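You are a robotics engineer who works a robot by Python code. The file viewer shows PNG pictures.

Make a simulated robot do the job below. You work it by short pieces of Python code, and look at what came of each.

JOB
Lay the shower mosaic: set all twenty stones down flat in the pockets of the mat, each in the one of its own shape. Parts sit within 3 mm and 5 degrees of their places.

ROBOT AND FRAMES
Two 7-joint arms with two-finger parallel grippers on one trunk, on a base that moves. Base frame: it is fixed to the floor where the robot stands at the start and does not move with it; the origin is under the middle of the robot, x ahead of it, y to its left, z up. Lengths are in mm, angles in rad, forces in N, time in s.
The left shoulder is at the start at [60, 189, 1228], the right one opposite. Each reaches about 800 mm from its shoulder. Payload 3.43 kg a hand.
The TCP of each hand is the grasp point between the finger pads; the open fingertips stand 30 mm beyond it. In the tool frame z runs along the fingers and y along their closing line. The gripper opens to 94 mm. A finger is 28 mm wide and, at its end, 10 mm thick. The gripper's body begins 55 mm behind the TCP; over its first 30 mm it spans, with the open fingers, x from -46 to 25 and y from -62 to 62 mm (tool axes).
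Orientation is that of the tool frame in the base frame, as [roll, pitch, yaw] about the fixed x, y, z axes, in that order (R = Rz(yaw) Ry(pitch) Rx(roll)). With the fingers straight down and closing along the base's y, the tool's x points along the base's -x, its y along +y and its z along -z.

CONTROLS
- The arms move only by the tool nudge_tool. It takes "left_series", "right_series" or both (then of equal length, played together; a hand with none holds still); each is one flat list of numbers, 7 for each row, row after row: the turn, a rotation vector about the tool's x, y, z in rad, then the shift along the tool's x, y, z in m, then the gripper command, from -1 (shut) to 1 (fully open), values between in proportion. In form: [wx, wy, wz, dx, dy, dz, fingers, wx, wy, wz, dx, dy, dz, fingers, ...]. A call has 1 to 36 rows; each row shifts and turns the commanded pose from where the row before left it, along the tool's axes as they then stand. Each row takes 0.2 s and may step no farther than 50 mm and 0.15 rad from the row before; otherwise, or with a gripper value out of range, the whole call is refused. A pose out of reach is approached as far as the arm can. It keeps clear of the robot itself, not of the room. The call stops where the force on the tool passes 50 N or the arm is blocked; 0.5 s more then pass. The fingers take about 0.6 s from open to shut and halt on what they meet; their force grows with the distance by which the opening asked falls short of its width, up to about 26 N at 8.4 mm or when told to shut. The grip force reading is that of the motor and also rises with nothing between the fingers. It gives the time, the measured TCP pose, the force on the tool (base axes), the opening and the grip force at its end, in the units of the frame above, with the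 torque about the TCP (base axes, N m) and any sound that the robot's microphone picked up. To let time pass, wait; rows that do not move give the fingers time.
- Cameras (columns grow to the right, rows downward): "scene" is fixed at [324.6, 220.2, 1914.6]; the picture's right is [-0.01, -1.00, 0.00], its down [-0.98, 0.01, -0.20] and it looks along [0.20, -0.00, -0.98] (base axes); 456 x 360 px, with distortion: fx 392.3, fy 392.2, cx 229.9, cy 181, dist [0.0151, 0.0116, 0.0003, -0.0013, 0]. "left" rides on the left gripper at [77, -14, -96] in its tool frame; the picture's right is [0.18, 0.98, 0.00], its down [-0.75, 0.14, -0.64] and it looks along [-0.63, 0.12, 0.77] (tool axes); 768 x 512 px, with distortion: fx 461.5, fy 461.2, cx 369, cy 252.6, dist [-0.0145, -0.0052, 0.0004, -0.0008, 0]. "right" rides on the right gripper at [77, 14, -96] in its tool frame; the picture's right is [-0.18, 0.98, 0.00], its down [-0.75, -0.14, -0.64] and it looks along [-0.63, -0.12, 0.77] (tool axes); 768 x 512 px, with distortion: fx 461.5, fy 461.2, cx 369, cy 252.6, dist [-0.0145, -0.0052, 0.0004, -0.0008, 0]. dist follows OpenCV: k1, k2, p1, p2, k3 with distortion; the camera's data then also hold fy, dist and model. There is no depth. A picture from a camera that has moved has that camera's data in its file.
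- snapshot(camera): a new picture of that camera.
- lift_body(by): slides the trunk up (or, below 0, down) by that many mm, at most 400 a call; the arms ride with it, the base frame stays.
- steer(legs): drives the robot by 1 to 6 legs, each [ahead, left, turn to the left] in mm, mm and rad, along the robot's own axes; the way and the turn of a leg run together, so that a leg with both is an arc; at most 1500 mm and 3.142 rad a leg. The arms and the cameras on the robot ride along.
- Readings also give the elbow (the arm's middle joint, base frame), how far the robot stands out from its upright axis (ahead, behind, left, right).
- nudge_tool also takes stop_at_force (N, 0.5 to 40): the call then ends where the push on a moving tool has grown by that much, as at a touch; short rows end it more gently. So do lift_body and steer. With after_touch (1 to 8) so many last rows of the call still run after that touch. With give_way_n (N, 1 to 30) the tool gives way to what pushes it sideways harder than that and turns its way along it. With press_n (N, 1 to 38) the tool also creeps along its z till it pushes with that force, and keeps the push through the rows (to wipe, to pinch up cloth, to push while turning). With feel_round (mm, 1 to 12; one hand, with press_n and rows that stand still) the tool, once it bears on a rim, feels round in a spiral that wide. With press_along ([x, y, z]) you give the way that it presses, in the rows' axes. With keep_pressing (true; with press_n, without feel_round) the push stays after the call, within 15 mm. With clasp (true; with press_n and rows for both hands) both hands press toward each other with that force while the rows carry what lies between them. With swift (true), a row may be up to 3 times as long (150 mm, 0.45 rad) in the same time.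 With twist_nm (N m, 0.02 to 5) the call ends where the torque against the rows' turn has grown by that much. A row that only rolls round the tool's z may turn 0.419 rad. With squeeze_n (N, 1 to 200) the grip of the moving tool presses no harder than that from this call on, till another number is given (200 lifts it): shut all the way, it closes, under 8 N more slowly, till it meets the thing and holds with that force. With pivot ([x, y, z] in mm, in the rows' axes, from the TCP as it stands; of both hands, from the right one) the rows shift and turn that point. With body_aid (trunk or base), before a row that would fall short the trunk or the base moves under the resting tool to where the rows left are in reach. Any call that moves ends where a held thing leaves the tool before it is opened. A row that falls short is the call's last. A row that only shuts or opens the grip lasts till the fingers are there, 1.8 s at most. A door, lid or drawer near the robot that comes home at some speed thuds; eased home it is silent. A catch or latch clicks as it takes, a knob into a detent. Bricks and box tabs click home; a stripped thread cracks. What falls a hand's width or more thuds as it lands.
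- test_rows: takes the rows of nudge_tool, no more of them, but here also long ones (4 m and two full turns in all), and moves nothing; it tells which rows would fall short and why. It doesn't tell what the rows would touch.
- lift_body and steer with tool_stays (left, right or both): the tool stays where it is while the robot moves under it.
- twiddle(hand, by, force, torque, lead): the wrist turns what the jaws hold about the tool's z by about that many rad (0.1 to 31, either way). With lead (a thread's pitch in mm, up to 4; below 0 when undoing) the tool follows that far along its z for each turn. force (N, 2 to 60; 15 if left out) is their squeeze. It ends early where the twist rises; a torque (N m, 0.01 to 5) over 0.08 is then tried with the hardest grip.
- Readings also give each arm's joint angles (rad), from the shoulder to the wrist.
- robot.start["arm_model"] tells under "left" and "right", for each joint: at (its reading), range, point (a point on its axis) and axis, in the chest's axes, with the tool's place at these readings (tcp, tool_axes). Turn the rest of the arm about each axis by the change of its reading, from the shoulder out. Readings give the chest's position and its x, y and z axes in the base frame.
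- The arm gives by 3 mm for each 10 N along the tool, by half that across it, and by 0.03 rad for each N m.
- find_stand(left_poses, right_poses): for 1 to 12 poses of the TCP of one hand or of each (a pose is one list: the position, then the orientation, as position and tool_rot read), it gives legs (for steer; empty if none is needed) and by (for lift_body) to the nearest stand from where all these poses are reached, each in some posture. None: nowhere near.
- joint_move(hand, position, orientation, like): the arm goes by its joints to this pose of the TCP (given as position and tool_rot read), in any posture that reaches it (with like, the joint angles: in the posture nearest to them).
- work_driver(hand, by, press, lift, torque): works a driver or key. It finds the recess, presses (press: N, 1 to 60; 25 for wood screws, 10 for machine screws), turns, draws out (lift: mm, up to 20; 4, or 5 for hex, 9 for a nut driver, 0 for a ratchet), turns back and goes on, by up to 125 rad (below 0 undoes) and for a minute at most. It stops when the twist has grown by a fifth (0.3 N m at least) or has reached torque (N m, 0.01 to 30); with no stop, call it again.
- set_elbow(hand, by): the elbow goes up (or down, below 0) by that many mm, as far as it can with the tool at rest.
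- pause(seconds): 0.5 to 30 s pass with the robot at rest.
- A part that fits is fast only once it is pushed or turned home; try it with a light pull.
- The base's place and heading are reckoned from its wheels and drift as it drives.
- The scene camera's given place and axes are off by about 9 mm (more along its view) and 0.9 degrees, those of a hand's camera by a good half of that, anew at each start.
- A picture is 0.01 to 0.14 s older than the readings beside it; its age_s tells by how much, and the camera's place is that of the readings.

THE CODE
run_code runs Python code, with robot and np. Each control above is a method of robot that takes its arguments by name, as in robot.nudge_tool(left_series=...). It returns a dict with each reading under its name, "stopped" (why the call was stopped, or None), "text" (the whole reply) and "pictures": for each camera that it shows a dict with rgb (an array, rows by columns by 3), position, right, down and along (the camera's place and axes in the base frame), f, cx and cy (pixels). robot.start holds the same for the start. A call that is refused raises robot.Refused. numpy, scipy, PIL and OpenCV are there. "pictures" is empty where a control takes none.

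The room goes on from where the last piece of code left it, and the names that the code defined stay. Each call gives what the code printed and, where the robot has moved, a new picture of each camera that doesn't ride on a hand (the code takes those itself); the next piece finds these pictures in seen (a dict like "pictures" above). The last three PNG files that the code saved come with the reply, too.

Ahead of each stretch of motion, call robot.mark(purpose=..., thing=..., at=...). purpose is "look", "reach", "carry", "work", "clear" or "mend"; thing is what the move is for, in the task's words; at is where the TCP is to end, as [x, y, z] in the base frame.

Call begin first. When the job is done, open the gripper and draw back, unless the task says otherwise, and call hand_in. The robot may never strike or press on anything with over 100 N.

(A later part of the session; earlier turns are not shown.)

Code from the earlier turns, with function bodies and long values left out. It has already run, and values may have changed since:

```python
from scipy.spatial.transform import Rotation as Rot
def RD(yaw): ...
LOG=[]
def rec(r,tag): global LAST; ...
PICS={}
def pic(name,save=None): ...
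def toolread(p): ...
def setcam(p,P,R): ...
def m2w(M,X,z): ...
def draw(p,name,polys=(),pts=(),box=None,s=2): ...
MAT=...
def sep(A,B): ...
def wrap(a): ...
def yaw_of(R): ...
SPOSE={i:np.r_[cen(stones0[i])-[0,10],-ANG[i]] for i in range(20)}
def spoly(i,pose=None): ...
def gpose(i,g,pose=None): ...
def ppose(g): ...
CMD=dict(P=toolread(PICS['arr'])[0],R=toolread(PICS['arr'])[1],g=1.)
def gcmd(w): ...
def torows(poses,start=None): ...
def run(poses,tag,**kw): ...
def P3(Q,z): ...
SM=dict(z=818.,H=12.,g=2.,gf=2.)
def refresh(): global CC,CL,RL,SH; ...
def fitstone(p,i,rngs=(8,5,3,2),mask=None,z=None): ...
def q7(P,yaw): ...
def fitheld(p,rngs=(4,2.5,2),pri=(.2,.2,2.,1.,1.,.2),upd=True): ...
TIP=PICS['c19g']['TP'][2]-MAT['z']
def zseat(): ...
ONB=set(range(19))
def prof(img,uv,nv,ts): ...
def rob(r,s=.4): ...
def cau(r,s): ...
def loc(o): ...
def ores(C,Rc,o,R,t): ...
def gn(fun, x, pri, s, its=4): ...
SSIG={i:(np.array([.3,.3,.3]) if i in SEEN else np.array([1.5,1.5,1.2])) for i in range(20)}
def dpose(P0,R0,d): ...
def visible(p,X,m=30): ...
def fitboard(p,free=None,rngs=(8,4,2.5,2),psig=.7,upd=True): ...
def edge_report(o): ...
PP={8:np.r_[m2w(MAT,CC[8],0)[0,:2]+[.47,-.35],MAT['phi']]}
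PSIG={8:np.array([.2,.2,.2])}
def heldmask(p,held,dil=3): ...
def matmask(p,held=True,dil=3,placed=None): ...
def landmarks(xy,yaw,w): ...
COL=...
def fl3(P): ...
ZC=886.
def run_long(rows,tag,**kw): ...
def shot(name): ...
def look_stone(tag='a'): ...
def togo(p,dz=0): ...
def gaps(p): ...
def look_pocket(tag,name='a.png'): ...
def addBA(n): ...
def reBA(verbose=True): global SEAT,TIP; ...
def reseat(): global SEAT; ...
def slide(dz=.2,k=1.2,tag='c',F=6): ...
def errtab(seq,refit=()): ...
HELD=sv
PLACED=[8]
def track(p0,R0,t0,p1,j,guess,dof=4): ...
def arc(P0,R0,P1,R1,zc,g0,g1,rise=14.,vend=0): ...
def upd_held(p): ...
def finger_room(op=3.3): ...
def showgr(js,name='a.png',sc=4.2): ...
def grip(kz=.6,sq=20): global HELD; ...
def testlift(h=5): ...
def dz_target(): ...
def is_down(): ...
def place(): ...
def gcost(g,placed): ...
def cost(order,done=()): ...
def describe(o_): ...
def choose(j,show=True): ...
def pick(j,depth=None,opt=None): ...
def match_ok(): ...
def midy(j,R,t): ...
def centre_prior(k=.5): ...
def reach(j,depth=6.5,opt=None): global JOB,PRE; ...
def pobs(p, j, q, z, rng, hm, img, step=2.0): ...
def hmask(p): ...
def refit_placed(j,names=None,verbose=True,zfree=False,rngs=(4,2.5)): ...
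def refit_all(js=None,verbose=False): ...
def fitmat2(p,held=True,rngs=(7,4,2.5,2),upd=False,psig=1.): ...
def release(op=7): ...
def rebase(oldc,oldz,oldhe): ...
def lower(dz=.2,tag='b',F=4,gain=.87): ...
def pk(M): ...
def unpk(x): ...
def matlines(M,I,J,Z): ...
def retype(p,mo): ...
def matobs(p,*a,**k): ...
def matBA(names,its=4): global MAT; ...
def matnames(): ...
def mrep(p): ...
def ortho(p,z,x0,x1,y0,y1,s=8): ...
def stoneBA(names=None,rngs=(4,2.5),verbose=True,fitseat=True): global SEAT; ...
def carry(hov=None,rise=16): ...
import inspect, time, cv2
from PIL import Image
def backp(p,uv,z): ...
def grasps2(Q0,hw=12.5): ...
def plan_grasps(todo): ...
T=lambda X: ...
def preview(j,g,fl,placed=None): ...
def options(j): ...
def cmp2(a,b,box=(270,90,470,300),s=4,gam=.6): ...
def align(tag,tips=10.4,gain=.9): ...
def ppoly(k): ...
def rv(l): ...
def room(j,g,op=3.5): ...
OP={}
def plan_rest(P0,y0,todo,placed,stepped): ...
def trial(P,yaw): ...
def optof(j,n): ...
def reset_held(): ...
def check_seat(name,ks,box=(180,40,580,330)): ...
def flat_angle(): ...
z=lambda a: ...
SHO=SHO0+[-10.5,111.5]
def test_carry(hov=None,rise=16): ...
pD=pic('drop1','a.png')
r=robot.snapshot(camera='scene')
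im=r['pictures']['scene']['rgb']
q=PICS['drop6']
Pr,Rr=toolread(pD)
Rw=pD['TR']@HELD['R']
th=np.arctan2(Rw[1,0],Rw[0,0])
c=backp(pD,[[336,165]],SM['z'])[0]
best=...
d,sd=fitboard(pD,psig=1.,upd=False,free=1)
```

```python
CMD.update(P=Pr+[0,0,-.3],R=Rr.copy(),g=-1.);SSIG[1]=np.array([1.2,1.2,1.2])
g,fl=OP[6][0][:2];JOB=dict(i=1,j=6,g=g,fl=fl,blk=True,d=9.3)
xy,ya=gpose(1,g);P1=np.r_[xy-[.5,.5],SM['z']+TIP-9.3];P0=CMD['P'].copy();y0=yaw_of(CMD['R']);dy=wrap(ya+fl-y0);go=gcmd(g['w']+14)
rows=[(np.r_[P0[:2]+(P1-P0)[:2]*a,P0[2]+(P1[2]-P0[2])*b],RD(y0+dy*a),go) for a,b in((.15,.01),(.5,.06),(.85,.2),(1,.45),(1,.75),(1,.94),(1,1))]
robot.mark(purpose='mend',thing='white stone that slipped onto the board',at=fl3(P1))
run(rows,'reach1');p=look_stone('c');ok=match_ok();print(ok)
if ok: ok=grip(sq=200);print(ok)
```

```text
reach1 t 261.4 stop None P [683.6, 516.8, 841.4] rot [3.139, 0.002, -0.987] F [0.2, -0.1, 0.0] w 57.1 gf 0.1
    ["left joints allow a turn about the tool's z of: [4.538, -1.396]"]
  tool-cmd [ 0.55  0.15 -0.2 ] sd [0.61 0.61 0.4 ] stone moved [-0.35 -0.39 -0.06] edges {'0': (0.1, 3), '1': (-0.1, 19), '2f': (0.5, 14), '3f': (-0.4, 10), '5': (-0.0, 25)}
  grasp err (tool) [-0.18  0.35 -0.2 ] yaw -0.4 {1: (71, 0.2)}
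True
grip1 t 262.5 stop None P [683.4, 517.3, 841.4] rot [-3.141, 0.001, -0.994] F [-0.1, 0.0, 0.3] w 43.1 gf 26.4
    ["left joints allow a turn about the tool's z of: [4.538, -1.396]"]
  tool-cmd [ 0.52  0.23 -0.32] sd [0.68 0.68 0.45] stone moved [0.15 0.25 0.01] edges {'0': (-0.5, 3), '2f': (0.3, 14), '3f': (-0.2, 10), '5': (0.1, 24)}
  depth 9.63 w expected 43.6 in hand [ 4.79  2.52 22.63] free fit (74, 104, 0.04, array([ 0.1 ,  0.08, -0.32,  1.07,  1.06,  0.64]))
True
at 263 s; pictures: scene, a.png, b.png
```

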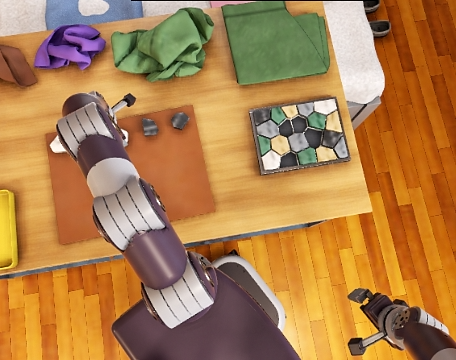

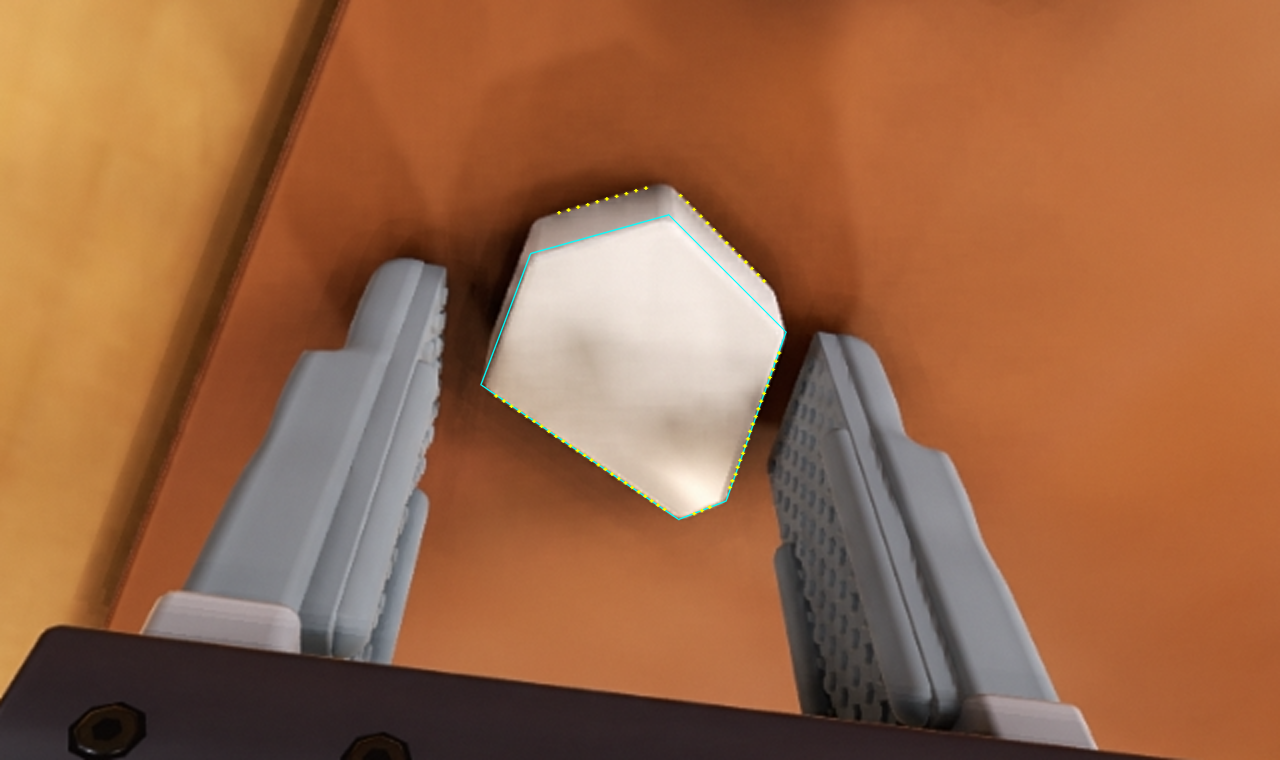

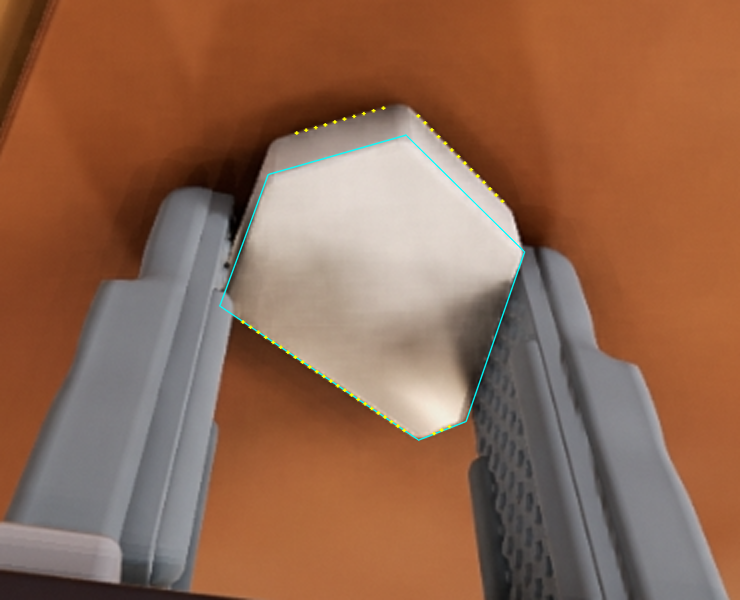

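```python
HELD0=(HELD['R'].copy(),HELD['t'].copy())
ok=testlift(6);print(ok)
Image.fromarray(cmp2('s1g','s1l',box=(270,70,480,290),gam=.9)).save('b.png')
L=[l for l in LOG if 'cmd' in l];print([rv(l) for l in L[-3:]],[rv(l) for l in L[-9:-4]])
```

```text
lift1 t 263.2 stop None P [684.9, 518.4, 846.4] rot [-3.139, 0.001, -0.994] F [-0.1, 0.0, 0.0] w 43.1 gf 26.2
    ["left joints allow a turn about the tool's z of: [4.538, -1.396]"]
   after lift (74, 104, 0.03, array([ 0.15,  0.08, -0.35,  1.27,  0.96,  0.63]))
True
[array([0.25, 3.26, 5.86]), array([ 1.16,  0.05, -1.14]), array([ 2.25, -1.63, -1.14])] [array([-1.37, -3.88,  7.51]), array([-0.72, -1.74,  4.91]), array([-0.72, -1.74,  4.91]), array([-2.22, -5.61, -3.69]), array([-0.93, -1.82,  2.2 ])]
at 263 s; pictures: scene, c.png, b.png
```

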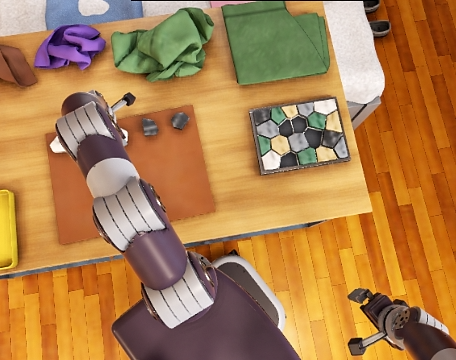

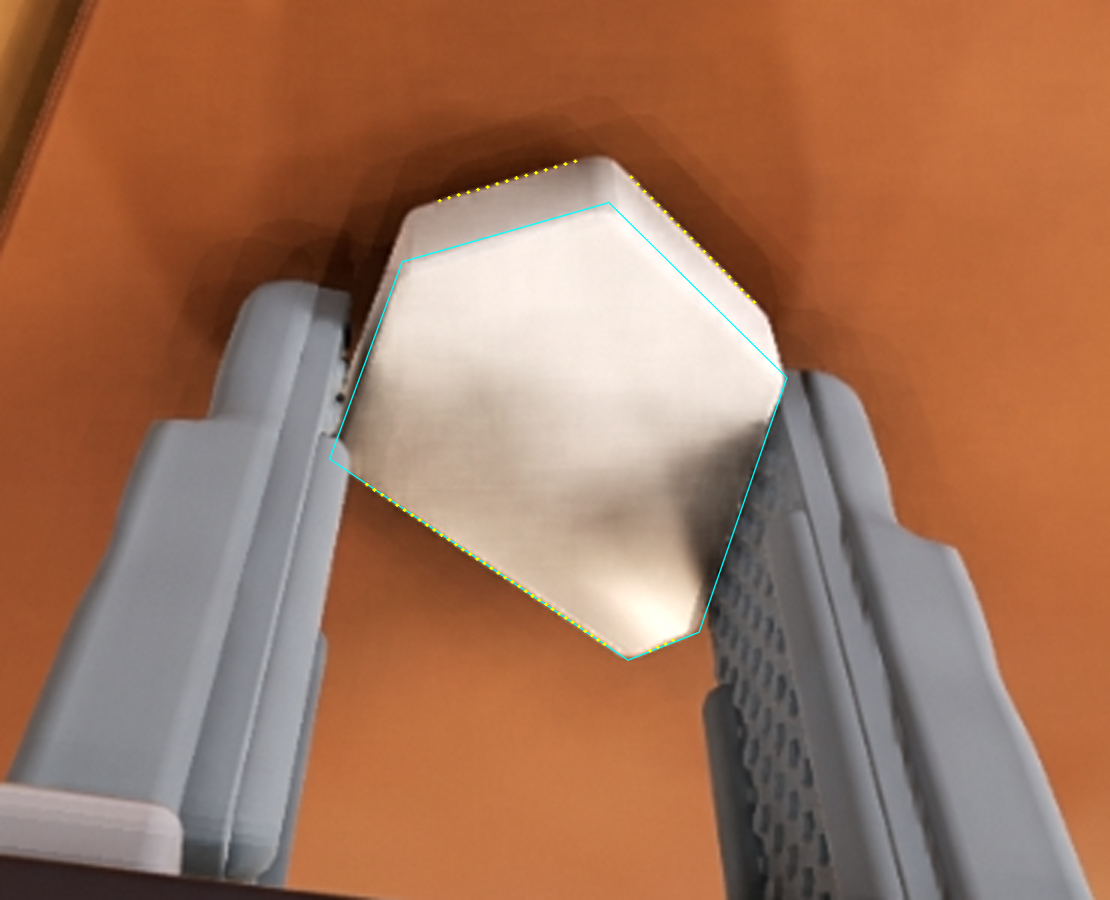

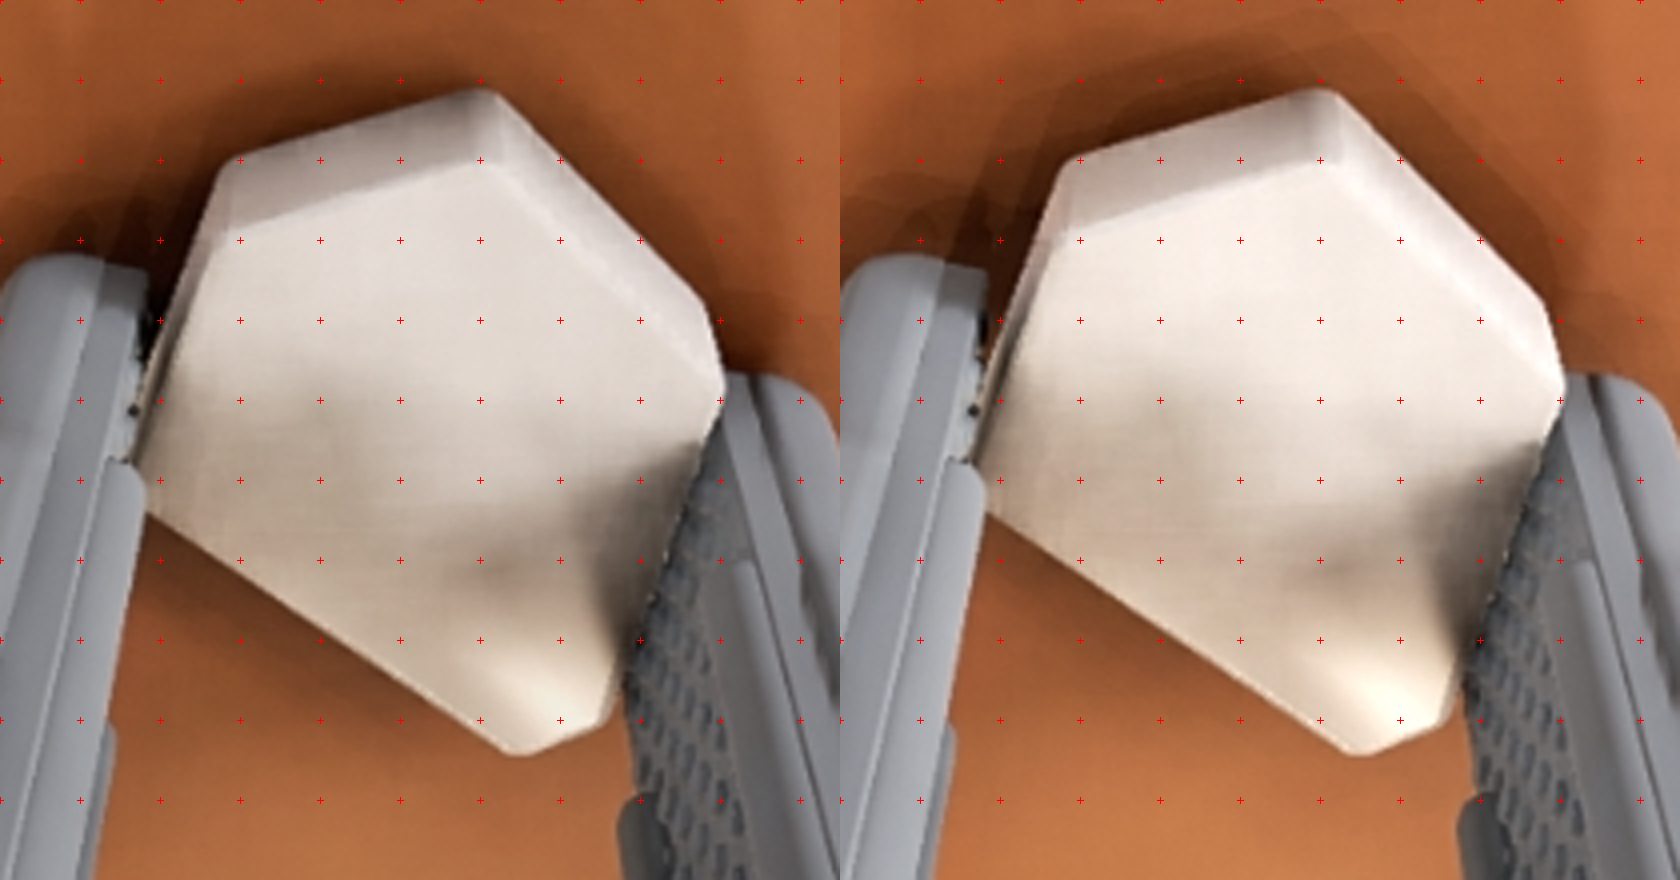

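```python
CMD['R']=Rot.from_rotvec([.001,.001,-.001]).as_matrix()@CMD['R']
OFF=np.array([1.,0,.6]);dep=TIP-HELD['t'][2]
if test_carry(dep+4.3,12): p=carry(dep+4.3,12);print(flat_angle())
```

```text
28 505 {(-1, 12): -11.4, (1, 1): -8.6} every row is in reach
carry1 t 269.4 stop None P [717.5, 21.6, 861.6] rot [3.133, 0.003, 2.307] F [0.4, 0.3, -0.7] w 43.1 gf 26.4
    ["left joints allow a turn about the tool's z of: [2.618, -3.142]"]
   mat n=105 med=0.19 sd=[0.11 0.1  0.14] stones={12: (16, 0.1), 0: (41, 0.1), 17: (8, 0.4), 3: (8, 0.4), 14: (19, 0.2), 1: (6, 0.8), 5: (31, 0.2), 2: (11, 0.1)} tool-cmd [1.61 0.16 0.04]
   held check (71, 104, 0.15, array([ 0.19, -0.08, -0.25,  0.65,  0.5 ,  0.91]))
   to go [ -0.8   -0.31 -13.39] yaw -0.23 gaps [ 0.06 -0.1   0.6   1.54  1.79  1.01] tips over ribs 12.68
   held (71, 104, 0.16, array([ 0.17, -0.09, -0.19,  0.15,  0.12,  0.5 ])) to go [ -0.58  -0.36 -13.59] yaw 0.06
   mid (np.float64(0.04), 0.1) finger room {(-1, 12): -11.3, (1, 1): -8.7} to go [ -0.6   -0.38 -13.59]
-0.30483250269801226
at 269 s; pictures: scene, a.png
```

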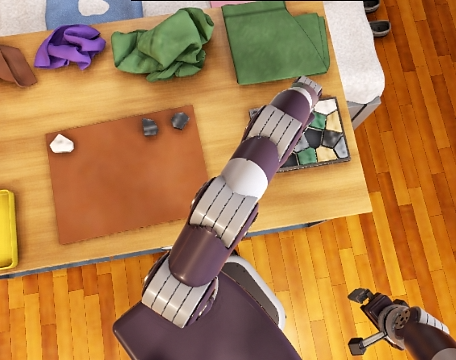

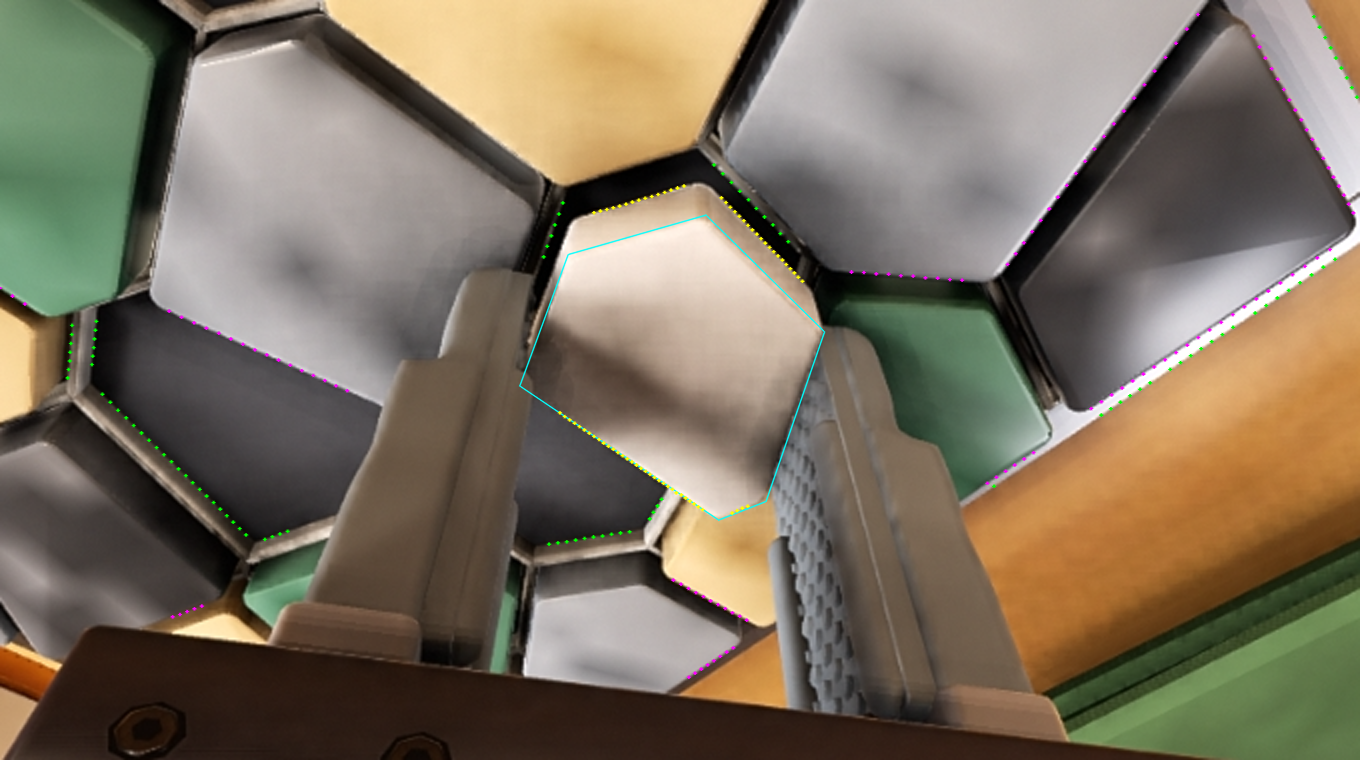

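```python
p=align('b',tips=10.35,gain=.95)
```

```text
align1 t 270.3 stop None P [717.5, 20.2, 859.2] rot [3.133, 0.003, 2.307] F [-0.2, 0.3, -1.0] w 43.1 gf 25.9
    ["left joints allow a turn about the tool's z of: [2.618, -3.142]"]
   mat n=86 med=0.34 sd=[0.13 0.1  0.15] stones={12: (15, 0.1), 0: (41, 0.1), 17: (8, 0.3), 3: (7, 0.4), 14: (18, 0.2), 1: (6, 0.9), 5: (31, 0.1), 2: (11, 0.1)} tool-cmd [ 1.39 -0.51  0.66]
   held check (72, 104, 0.14, array([ 0.09,  0.02, -0.2 ,  0.65,  0.54,  0.55]))
   to go [  0.16   0.65 -11.88] yaw 0.08 gaps [0.85 1.3  1.43 1.03 0.53 0.31] tips over ribs 10.97
at 270 s; pictures: scene, b.png
```

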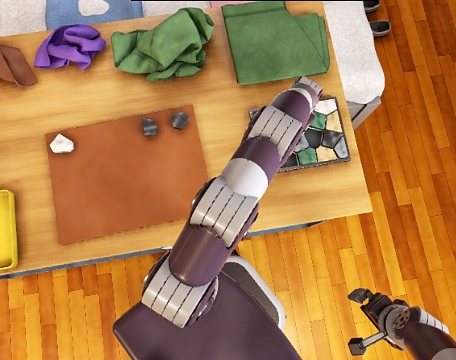

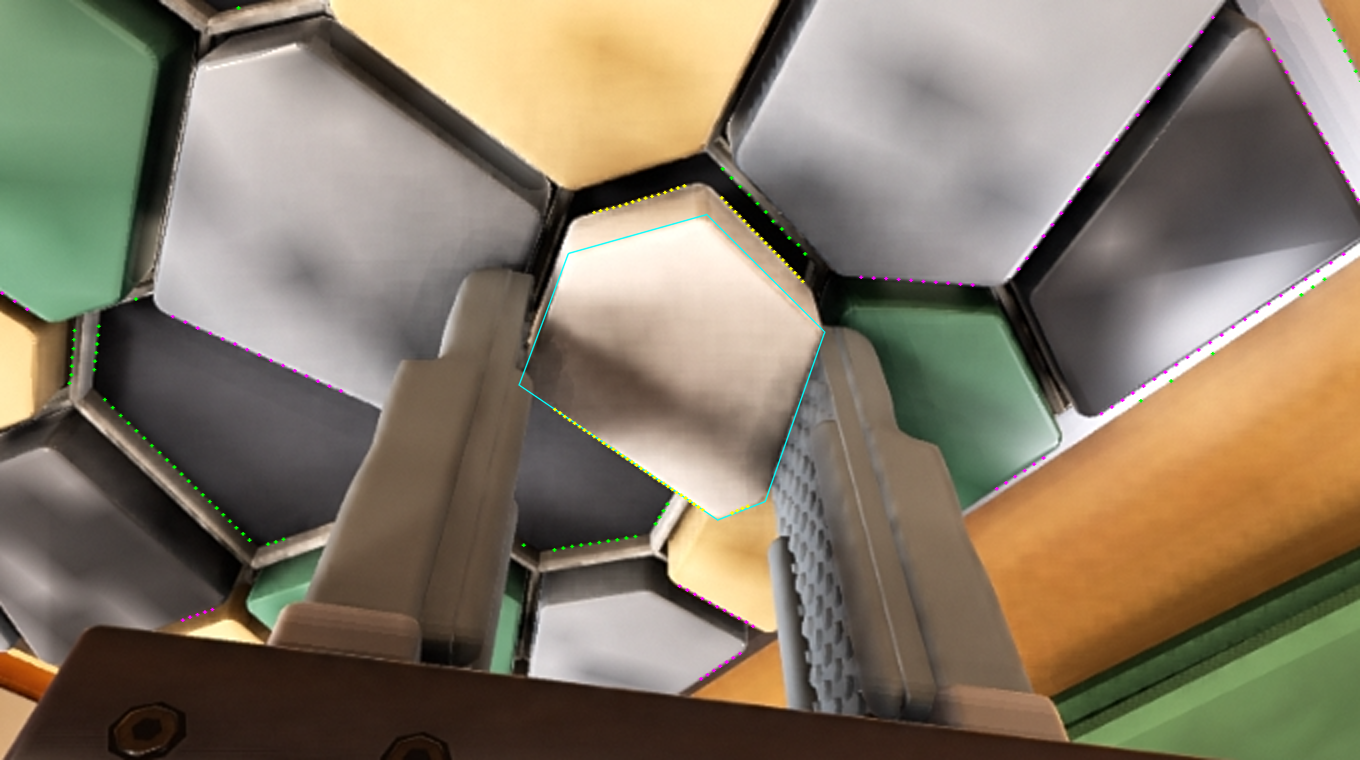

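```python
p=align('c',tips=10.2,gain=.7)
```

```text
align1 t 271.5 stop None P [717.9, 21.1, 858.2] rot [3.133, 0.003, 2.307] F [-0.9, -0.7, -0.5] w 43.1 gf 25.8
    ["left joints allow a turn about the tool's z of: [2.618, -3.142]"]
   mat n=77 med=0.35 sd=[0.13 0.12 0.16] stones={12: (15, 0.1), 0: (41, 0.1), 17: (8, 0.3), 3: (6, 0.4), 14: (16, 0.2), 1: (6, 0.9), 5: (31, 0.1), 2: (11, 0.2)} tool-cmd [ 0.87 -0.72  0.27]
   held check (72, 104, 0.12, array([ 0.06,  0.  , -0.16,  0.63,  0.53,  0.52]))
   to go [  0.58   0.41 -10.71] yaw 0.10 gaps [1.31 1.45 1.12 0.54 0.29 0.62] tips over ribs 9.81
at 272 s; pictures: scene, b.png
```

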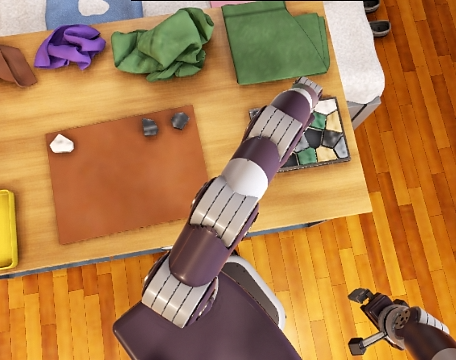

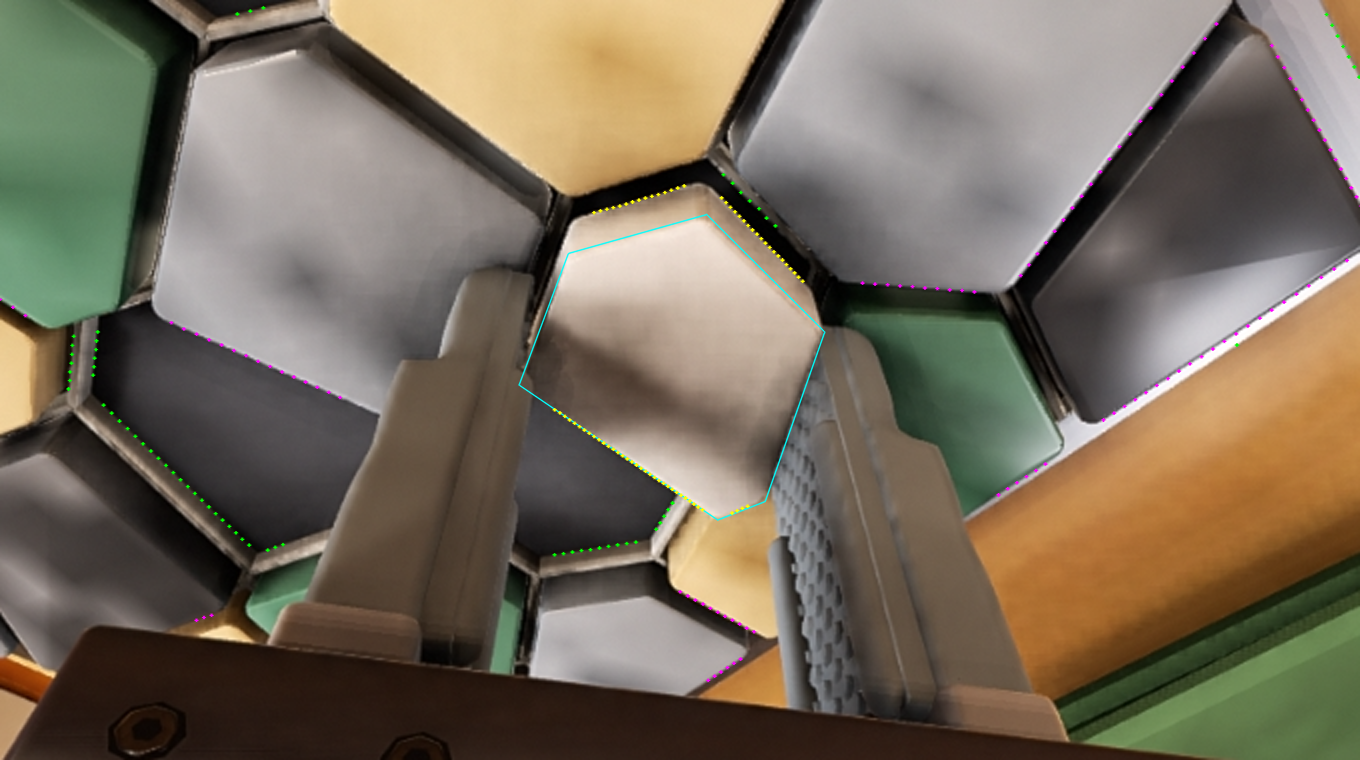

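```python
CMD0=CMD['P'].copy()
def release2(d=(0,0,0),op=7):
    i,j=HELD['i'],HELD['j'];p0=JOB['p'];R0=p0['TR']@HELD['R'];t0=p0['TR']@HELD['t']+p0['TP'];P=CMD['P']+np.array(d)
    robot.mark(purpose='clear',thing=f'{COL[i]} stone in its pocket',at=fl3(P))
    run([(P,CMD['R'],gcmd(LAST['left_gripper_width']+op))]*2,f'rel{i}')
    PP[j]=np.r_[t0[:2],np.arctan2(R0[1,0],R0[0,0])];PSIG[j]=np.array([1.,1.,1.]);PLACED.append(j);th0=PP[j][2]
    p=shot(f'r{i}');p['prior']=(p0['TP'].copy(),p['prior'][1]);print('  ',fitmat2(p,held=False,rngs=(5,3,2)),'tool-cmd',p['TP']-CMD['P'])
    x,c=track(p0,R0,t0,p,j,np.array([0,0,zseat()-t0[2]]));dz=t0[2]+x[2]-zseat();c0=m2w(MAT,CC[j],0)[0,:2]
    print('   stone moved',x,'corr',{k:round(v,2) for k,v in c.items()},'top over seat %.2f'%dz,'off centre',t0[:2]+x[:2]-c0,'turn %.1f'%np.degrees(wrap(th0+x[3]/30-MAT['phi'])))
    ok=abs(dz)<1. and np.median(list(c.values()))>.8
    if ok: PP[j]=np.r_[t0[:2]+x[:2],th0+x[3]/30];PSIG[j]=np.array([.4,.4,.4])
    draw(p,'c.png',[],box=(200,50,560,320),s=3)
    return ok
ok=release2((.3,.2,.35));print(ok);check_seat('r1',[6,12,11,5,1,2])
```

```text
rel1 t 272.3 stop None P [716.5, 21.6, 859.6] rot [3.135, 0.001, 2.307] F [0.2, -0.3, -0.1] w 49.8 gf 0.1
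    ["left joints allow a turn about the tool's z of: [2.618, -3.142]"]
   mat n=100 med=0.27 sd=[0.13 0.17 0.15] stones={12: (13, 0.1), 0: (41, 0.1), 17: (8, 0.3), 3: (6, 0.4), 14: (16, 0.2), 5: (31, 0.1), 2: (12, 0.1), 6: (20, 0.0)} tool-cmd [0.89 0.05 0.59]
   stone moved [  0.44   0.59 -10.9    0.42] corr {2: 0.89, 3: 0.96, 4: 0.99, 5: 1.0} top over seat -0.19 off centre [-0.12  0.18] turn 0.7
True
at 272 s; pictures: scene, c.png, a.png
```

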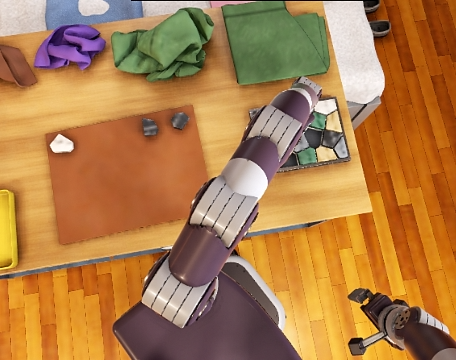

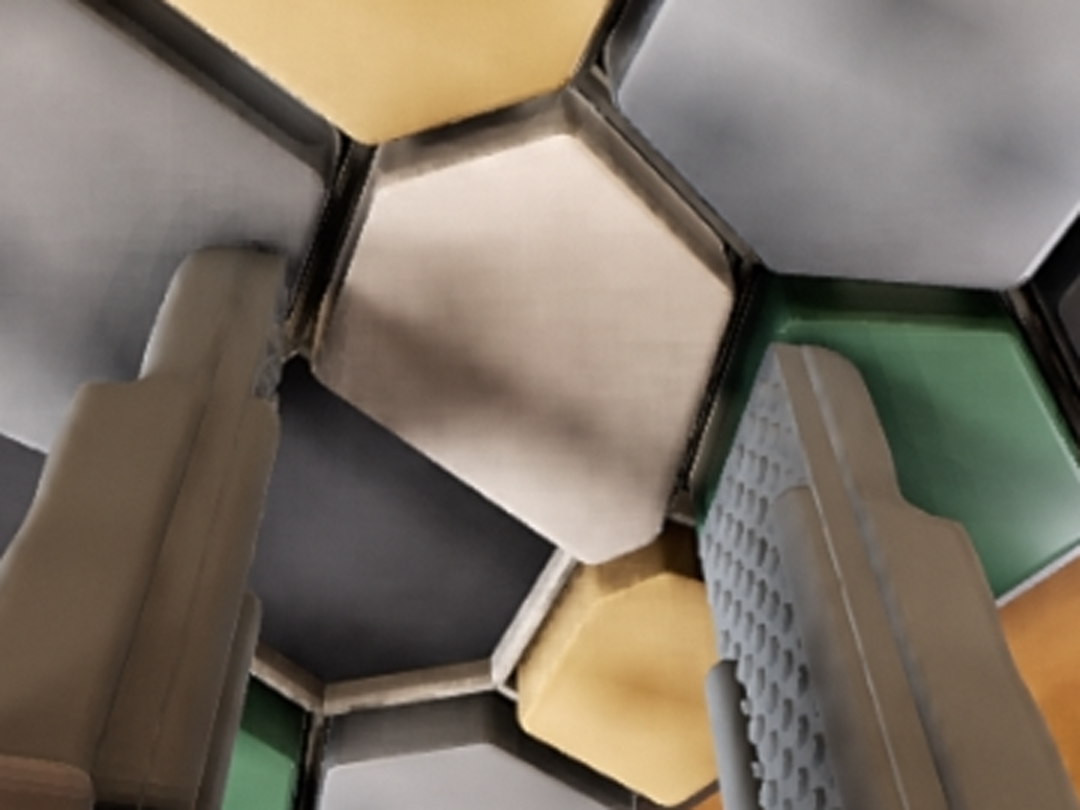

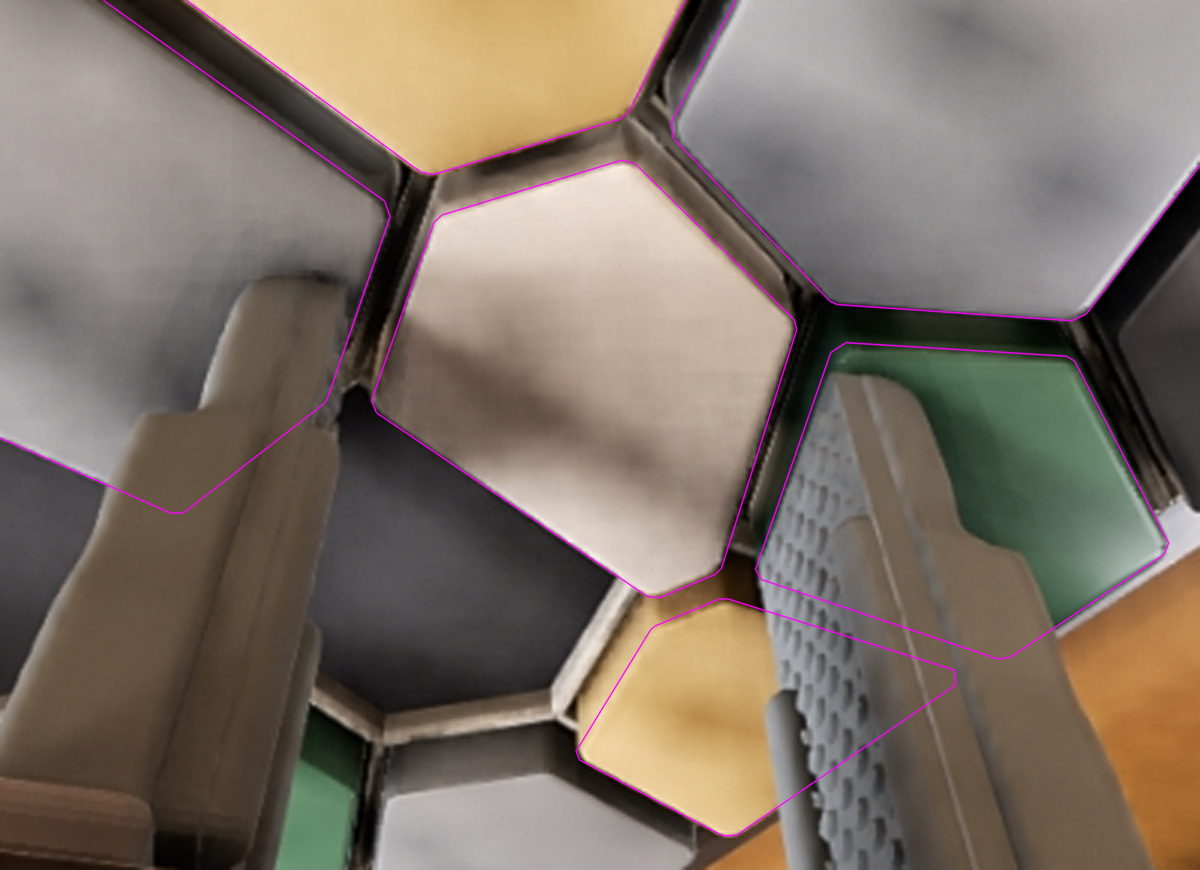

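```python
stoneBA(verbose=False)
OFFB=np.array([.3,.2,-.3]);opt=optof(13,4);g,fl=opt[1:3];xy,ya=gpose(0,g)
rows=arc(CMD['P'],CMD['R'],np.r_[xy,SM['z']+TIP-9.3]-OFFB,RD(ya+fl),ZC,CMD['g'],gcmd(g['w']+14),rise=16,vend=2)
t=robot.test_rows(left_series=torows(rows))['text'];print(len(rows),np.linalg.norm(xy-SHO),t[:400])
if t.startswith('every'): ok=pick(13,depth=9.3,opt=opt);print(ok)
```

```text
SEAT 8.96 +- 0.05
clearance on board 99
24 553.1602944992591 every row is in reach
reach0 t 278.1 stop None P [670.3, 683.7, 840.8] rot [-3.141, -0.001, -1.529] F [-0.3, -1.1, -0.1] w 66.9 gf 0.2
    ["left joints allow a turn about the tool's z of: [3.665, -2.094]"]
  tool-cmd [ 2.18 -0.63 -0.81] sd [0.21 0.27 0.27] stone moved [-0.15  0.04 -0.05] edges {'0': (-0.1, 25), '1': (0.1, 11), '2': (0.1, 26), '4f': (-0.3, 9), '5f': (-0.1, 26)}
  grasp err (tool) [-0.94  1.98 -0.52] yaw -0.2 {0: (97, 0.1)}
grip0 t 279.3 stop None P [667.7, 684.8, 844.0] rot [-3.139, -0.003, -1.529] F [-0.1, 0.2, -0.3] w 51.7 gf 25.8
    ["left joints allow a turn about the tool's z of: [3.665, -2.094]"]
  tool-cmd [ 0.36 -0.1  -0.79] sd [0.68 0.68 0.38] stone moved [-1.57  1.    0.04] edges {'0': (0.0, 23), '1': (0.2, 11), '2': (0.9, 4), '4f': (0.4, 9), '5f': (0.2, 24)}
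  depth 9.48 w expected 52.3 in hand [ 5.46  4.75 22.79] free fit (106, 145, 0.04, array([ 0.32,  0.01, -0.61,  0.09,  0.66, -0.  ]))
True
at 279 s; pictures: scene, a.png, b.png
```

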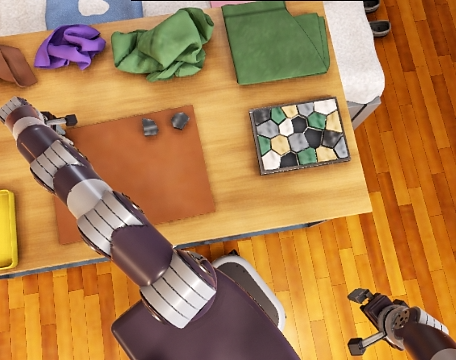

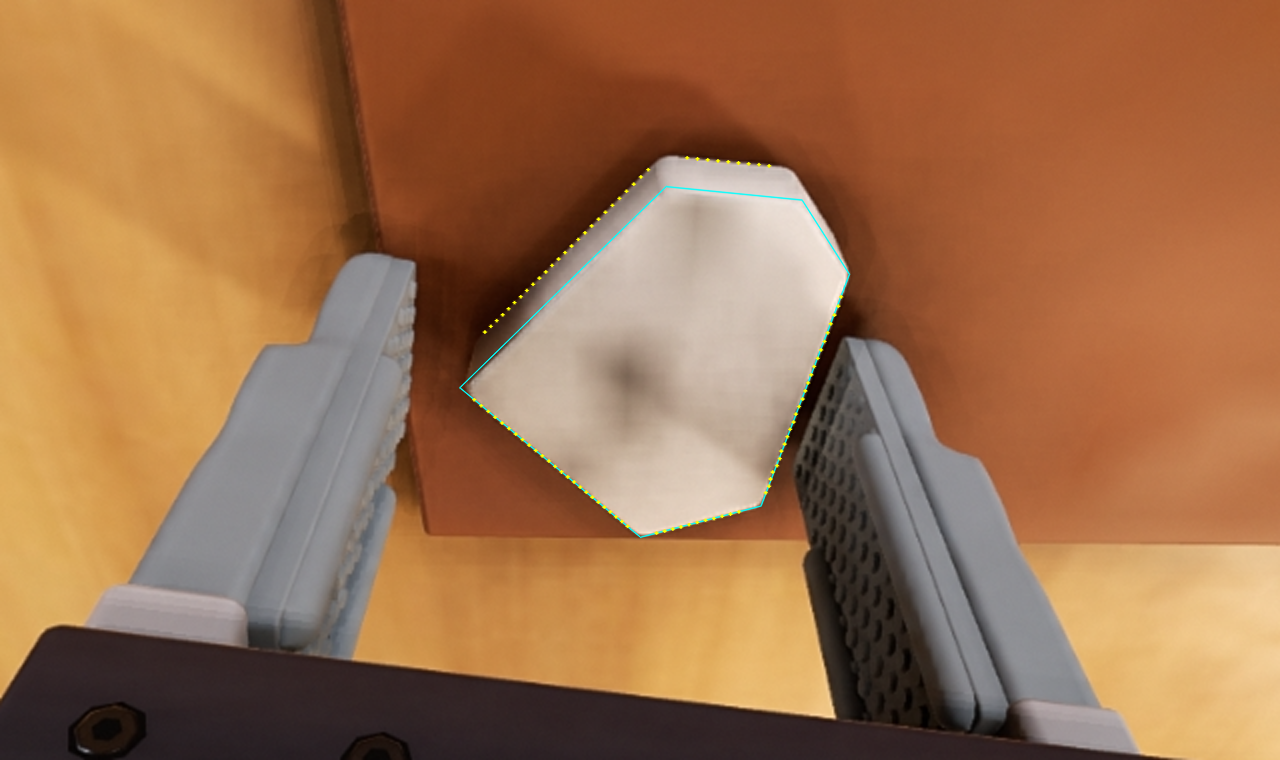

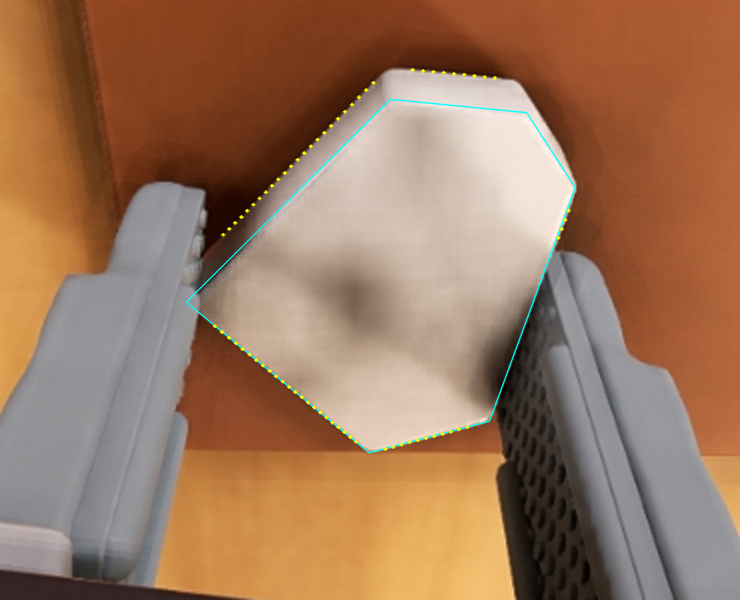

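```python
print(fitheld(HELD['p'],rngs=(3,2),pri=(.8,.8,1.2,1.,1.,.5),upd=True),flat_angle(),midy(13,HELD['R'],HELD['t']))
HELD0=(HELD['R'].copy(),HELD['t'].copy());OFF=np.array([1.,-.3,.2])
if test_carry(): p=carry();print(flat_angle())
```

```text
(106, 145, 0.06, array([ 0.25,  0.03, -0.39,  0.13,  0.13,  0.1 ])) -0.16415804665240408 (np.float64(-0.15577333357562928), np.float64(52.29231136961326))
24 533 {(-1, 8): -9.4, (-1, 9): -2.3, (-1, 14): -14.4, (1, 12): -9.3} every row is in reach
carry0 t 284.8 stop None P [694.8, -55.7, 861.9] rot [-3.139, 0.002, -2.752] F [-0.2, 0.2, -1.9] w 51.7 gf 26.0
    ["left joints allow a turn about the tool's z of: [4.014, -1.92]"]
   mat n=125 med=0.33 sd=[0.1  0.1  0.13] stones={8: (10, 0.4), 12: (16, 0.1), 9: (43, 0.1), 17: (32, 0.2), 15: (8, 0.1), 4: (19, 0.2), 14: (19, 0.6), 10: (22, 1.3), 11: (35, 0.1), 5: (6, 0.5)} tool-cmd [ 0.27 -1.25  0.61]
   held check (106, 145, 0.08, array([ 0.14, -0.02, -0.11, -0.31,  0.24, -0.2 ]))
   to go [  0.65   0.93 -13.76] yaw -0.31 gaps [ 1.13  1.94  1.42  0.63 -0.17 -0.28] tips over ribs 12.87
   held (106, 145, 0.09, array([ 0.14,  0.01, -0.07, -0.09,  0.07, -0.12])) to go [  0.78   0.97 -13.82] yaw -0.38
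   mid (np.float64(-0.15), 0.1) finger room {(-1, 8): -9.5, (-1, 9): -2.4, (-1, 14): -14.4, (1, 12): -9.2} to go [  0.82   0.88 -13.82]
-0.09733002233307743
at 285 s; pictures: scene, a.png
```

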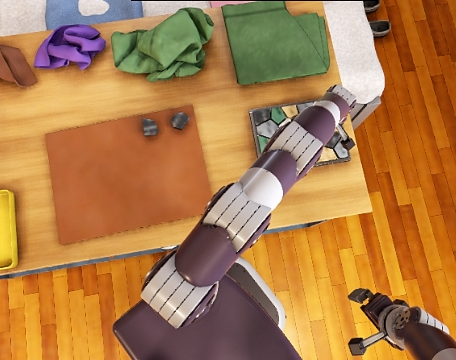

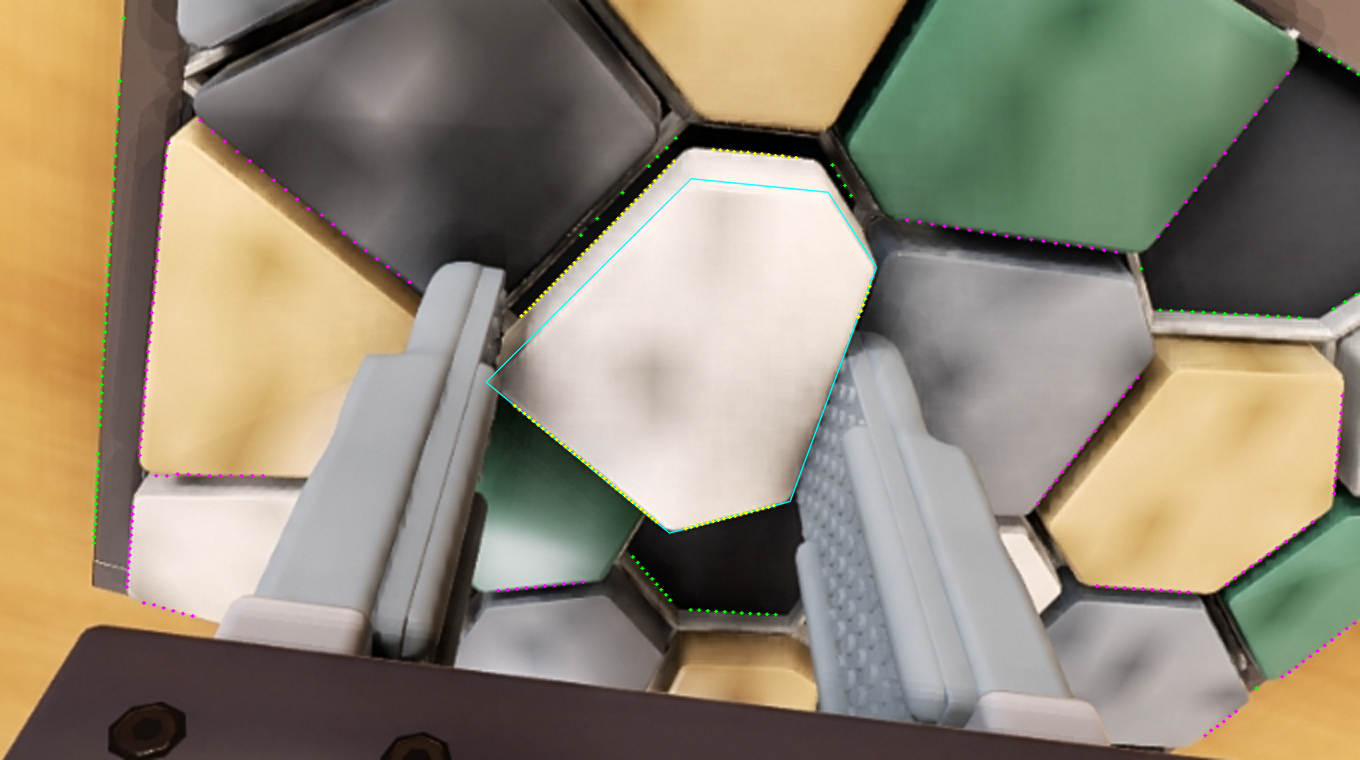

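```python
p=align('b',tips=10.3,gain=.9)
```

```text
align0 t 285.5 stop None P [696.2, -53.7, 858.5] rot [-3.141, -0.001, -2.761] F [1.0, -0.6, -1.1] w 51.7 gf 25.6
    ["left joints allow a turn about the tool's z of: [4.014, -1.92]"]
   mat n=129 med=0.31 sd=[0.11 0.08 0.13] stones={8: (10, 0.7), 12: (16, 0.2), 9: (44, 0.1), 17: (14, 0.3), 15: (6, 0.1), 4: (15, 0.2), 14: (19, 0.6), 10: (20, 1.5), 11: (35, 0.1), 5: (6, 0.8)} tool-cmd [ 0.53 -0.19  0.48]
   held check (106, 145, 0.08, array([-0.  , -0.13, -0.06, -0.32,  0.24, -0.14]))
   to go [ -0.12  -0.98 -11.14] yaw 0.16 gaps [ 0.97 -0.02 -0.08  0.62  1.46  1.86] tips over ribs 10.17
at 286 s; pictures: scene, b.png
```

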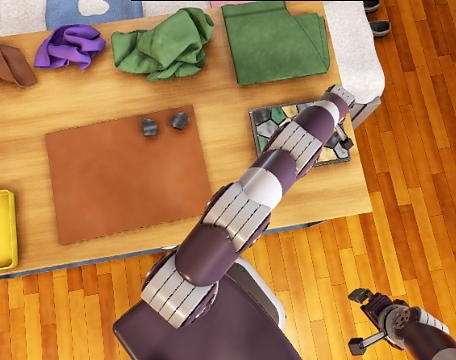

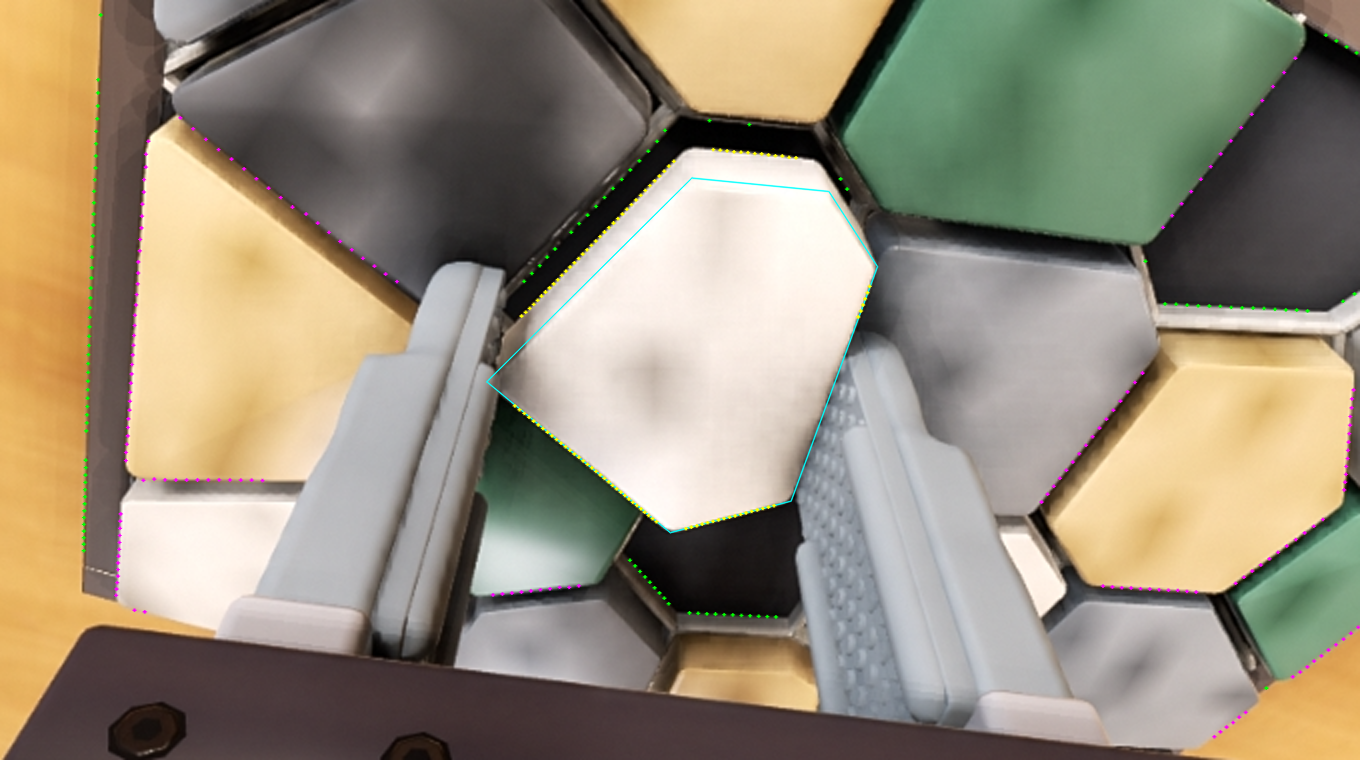

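```python
p=align('c',tips=10.3,gain=.7)
```

```text
align0 t 286.2 stop None P [696.2, -54.1, 858.0] rot [-3.141, -0.001, -2.761] F [-0.8, -0.5, -0.9] w 51.7 gf 26.0
    ["left joints allow a turn about the tool's z of: [4.014, -1.92]"]
   mat n=130 med=0.33 sd=[0.1  0.08 0.14] stones={8: (10, 0.7), 12: (16, 0.2), 9: (44, 0.1), 17: (14, 0.3), 15: (6, 0.1), 4: (13, 0.1), 14: (19, 0.6), 10: (20, 1.6), 11: (35, 0.1), 5: (6, 0.8)} tool-cmd [ 0.62  0.06 -0.01]
   held check (106, 145, 0.08, array([-0.  , -0.13, -0.06, -0.32,  0.27, -0.15]))
   to go [ -0.13  -0.54 -10.65] yaw 0.15 gaps [0.86 0.33 0.34 0.78 1.27 1.43] tips over ribs 9.68
at 286 s; pictures: scene, b.png
```

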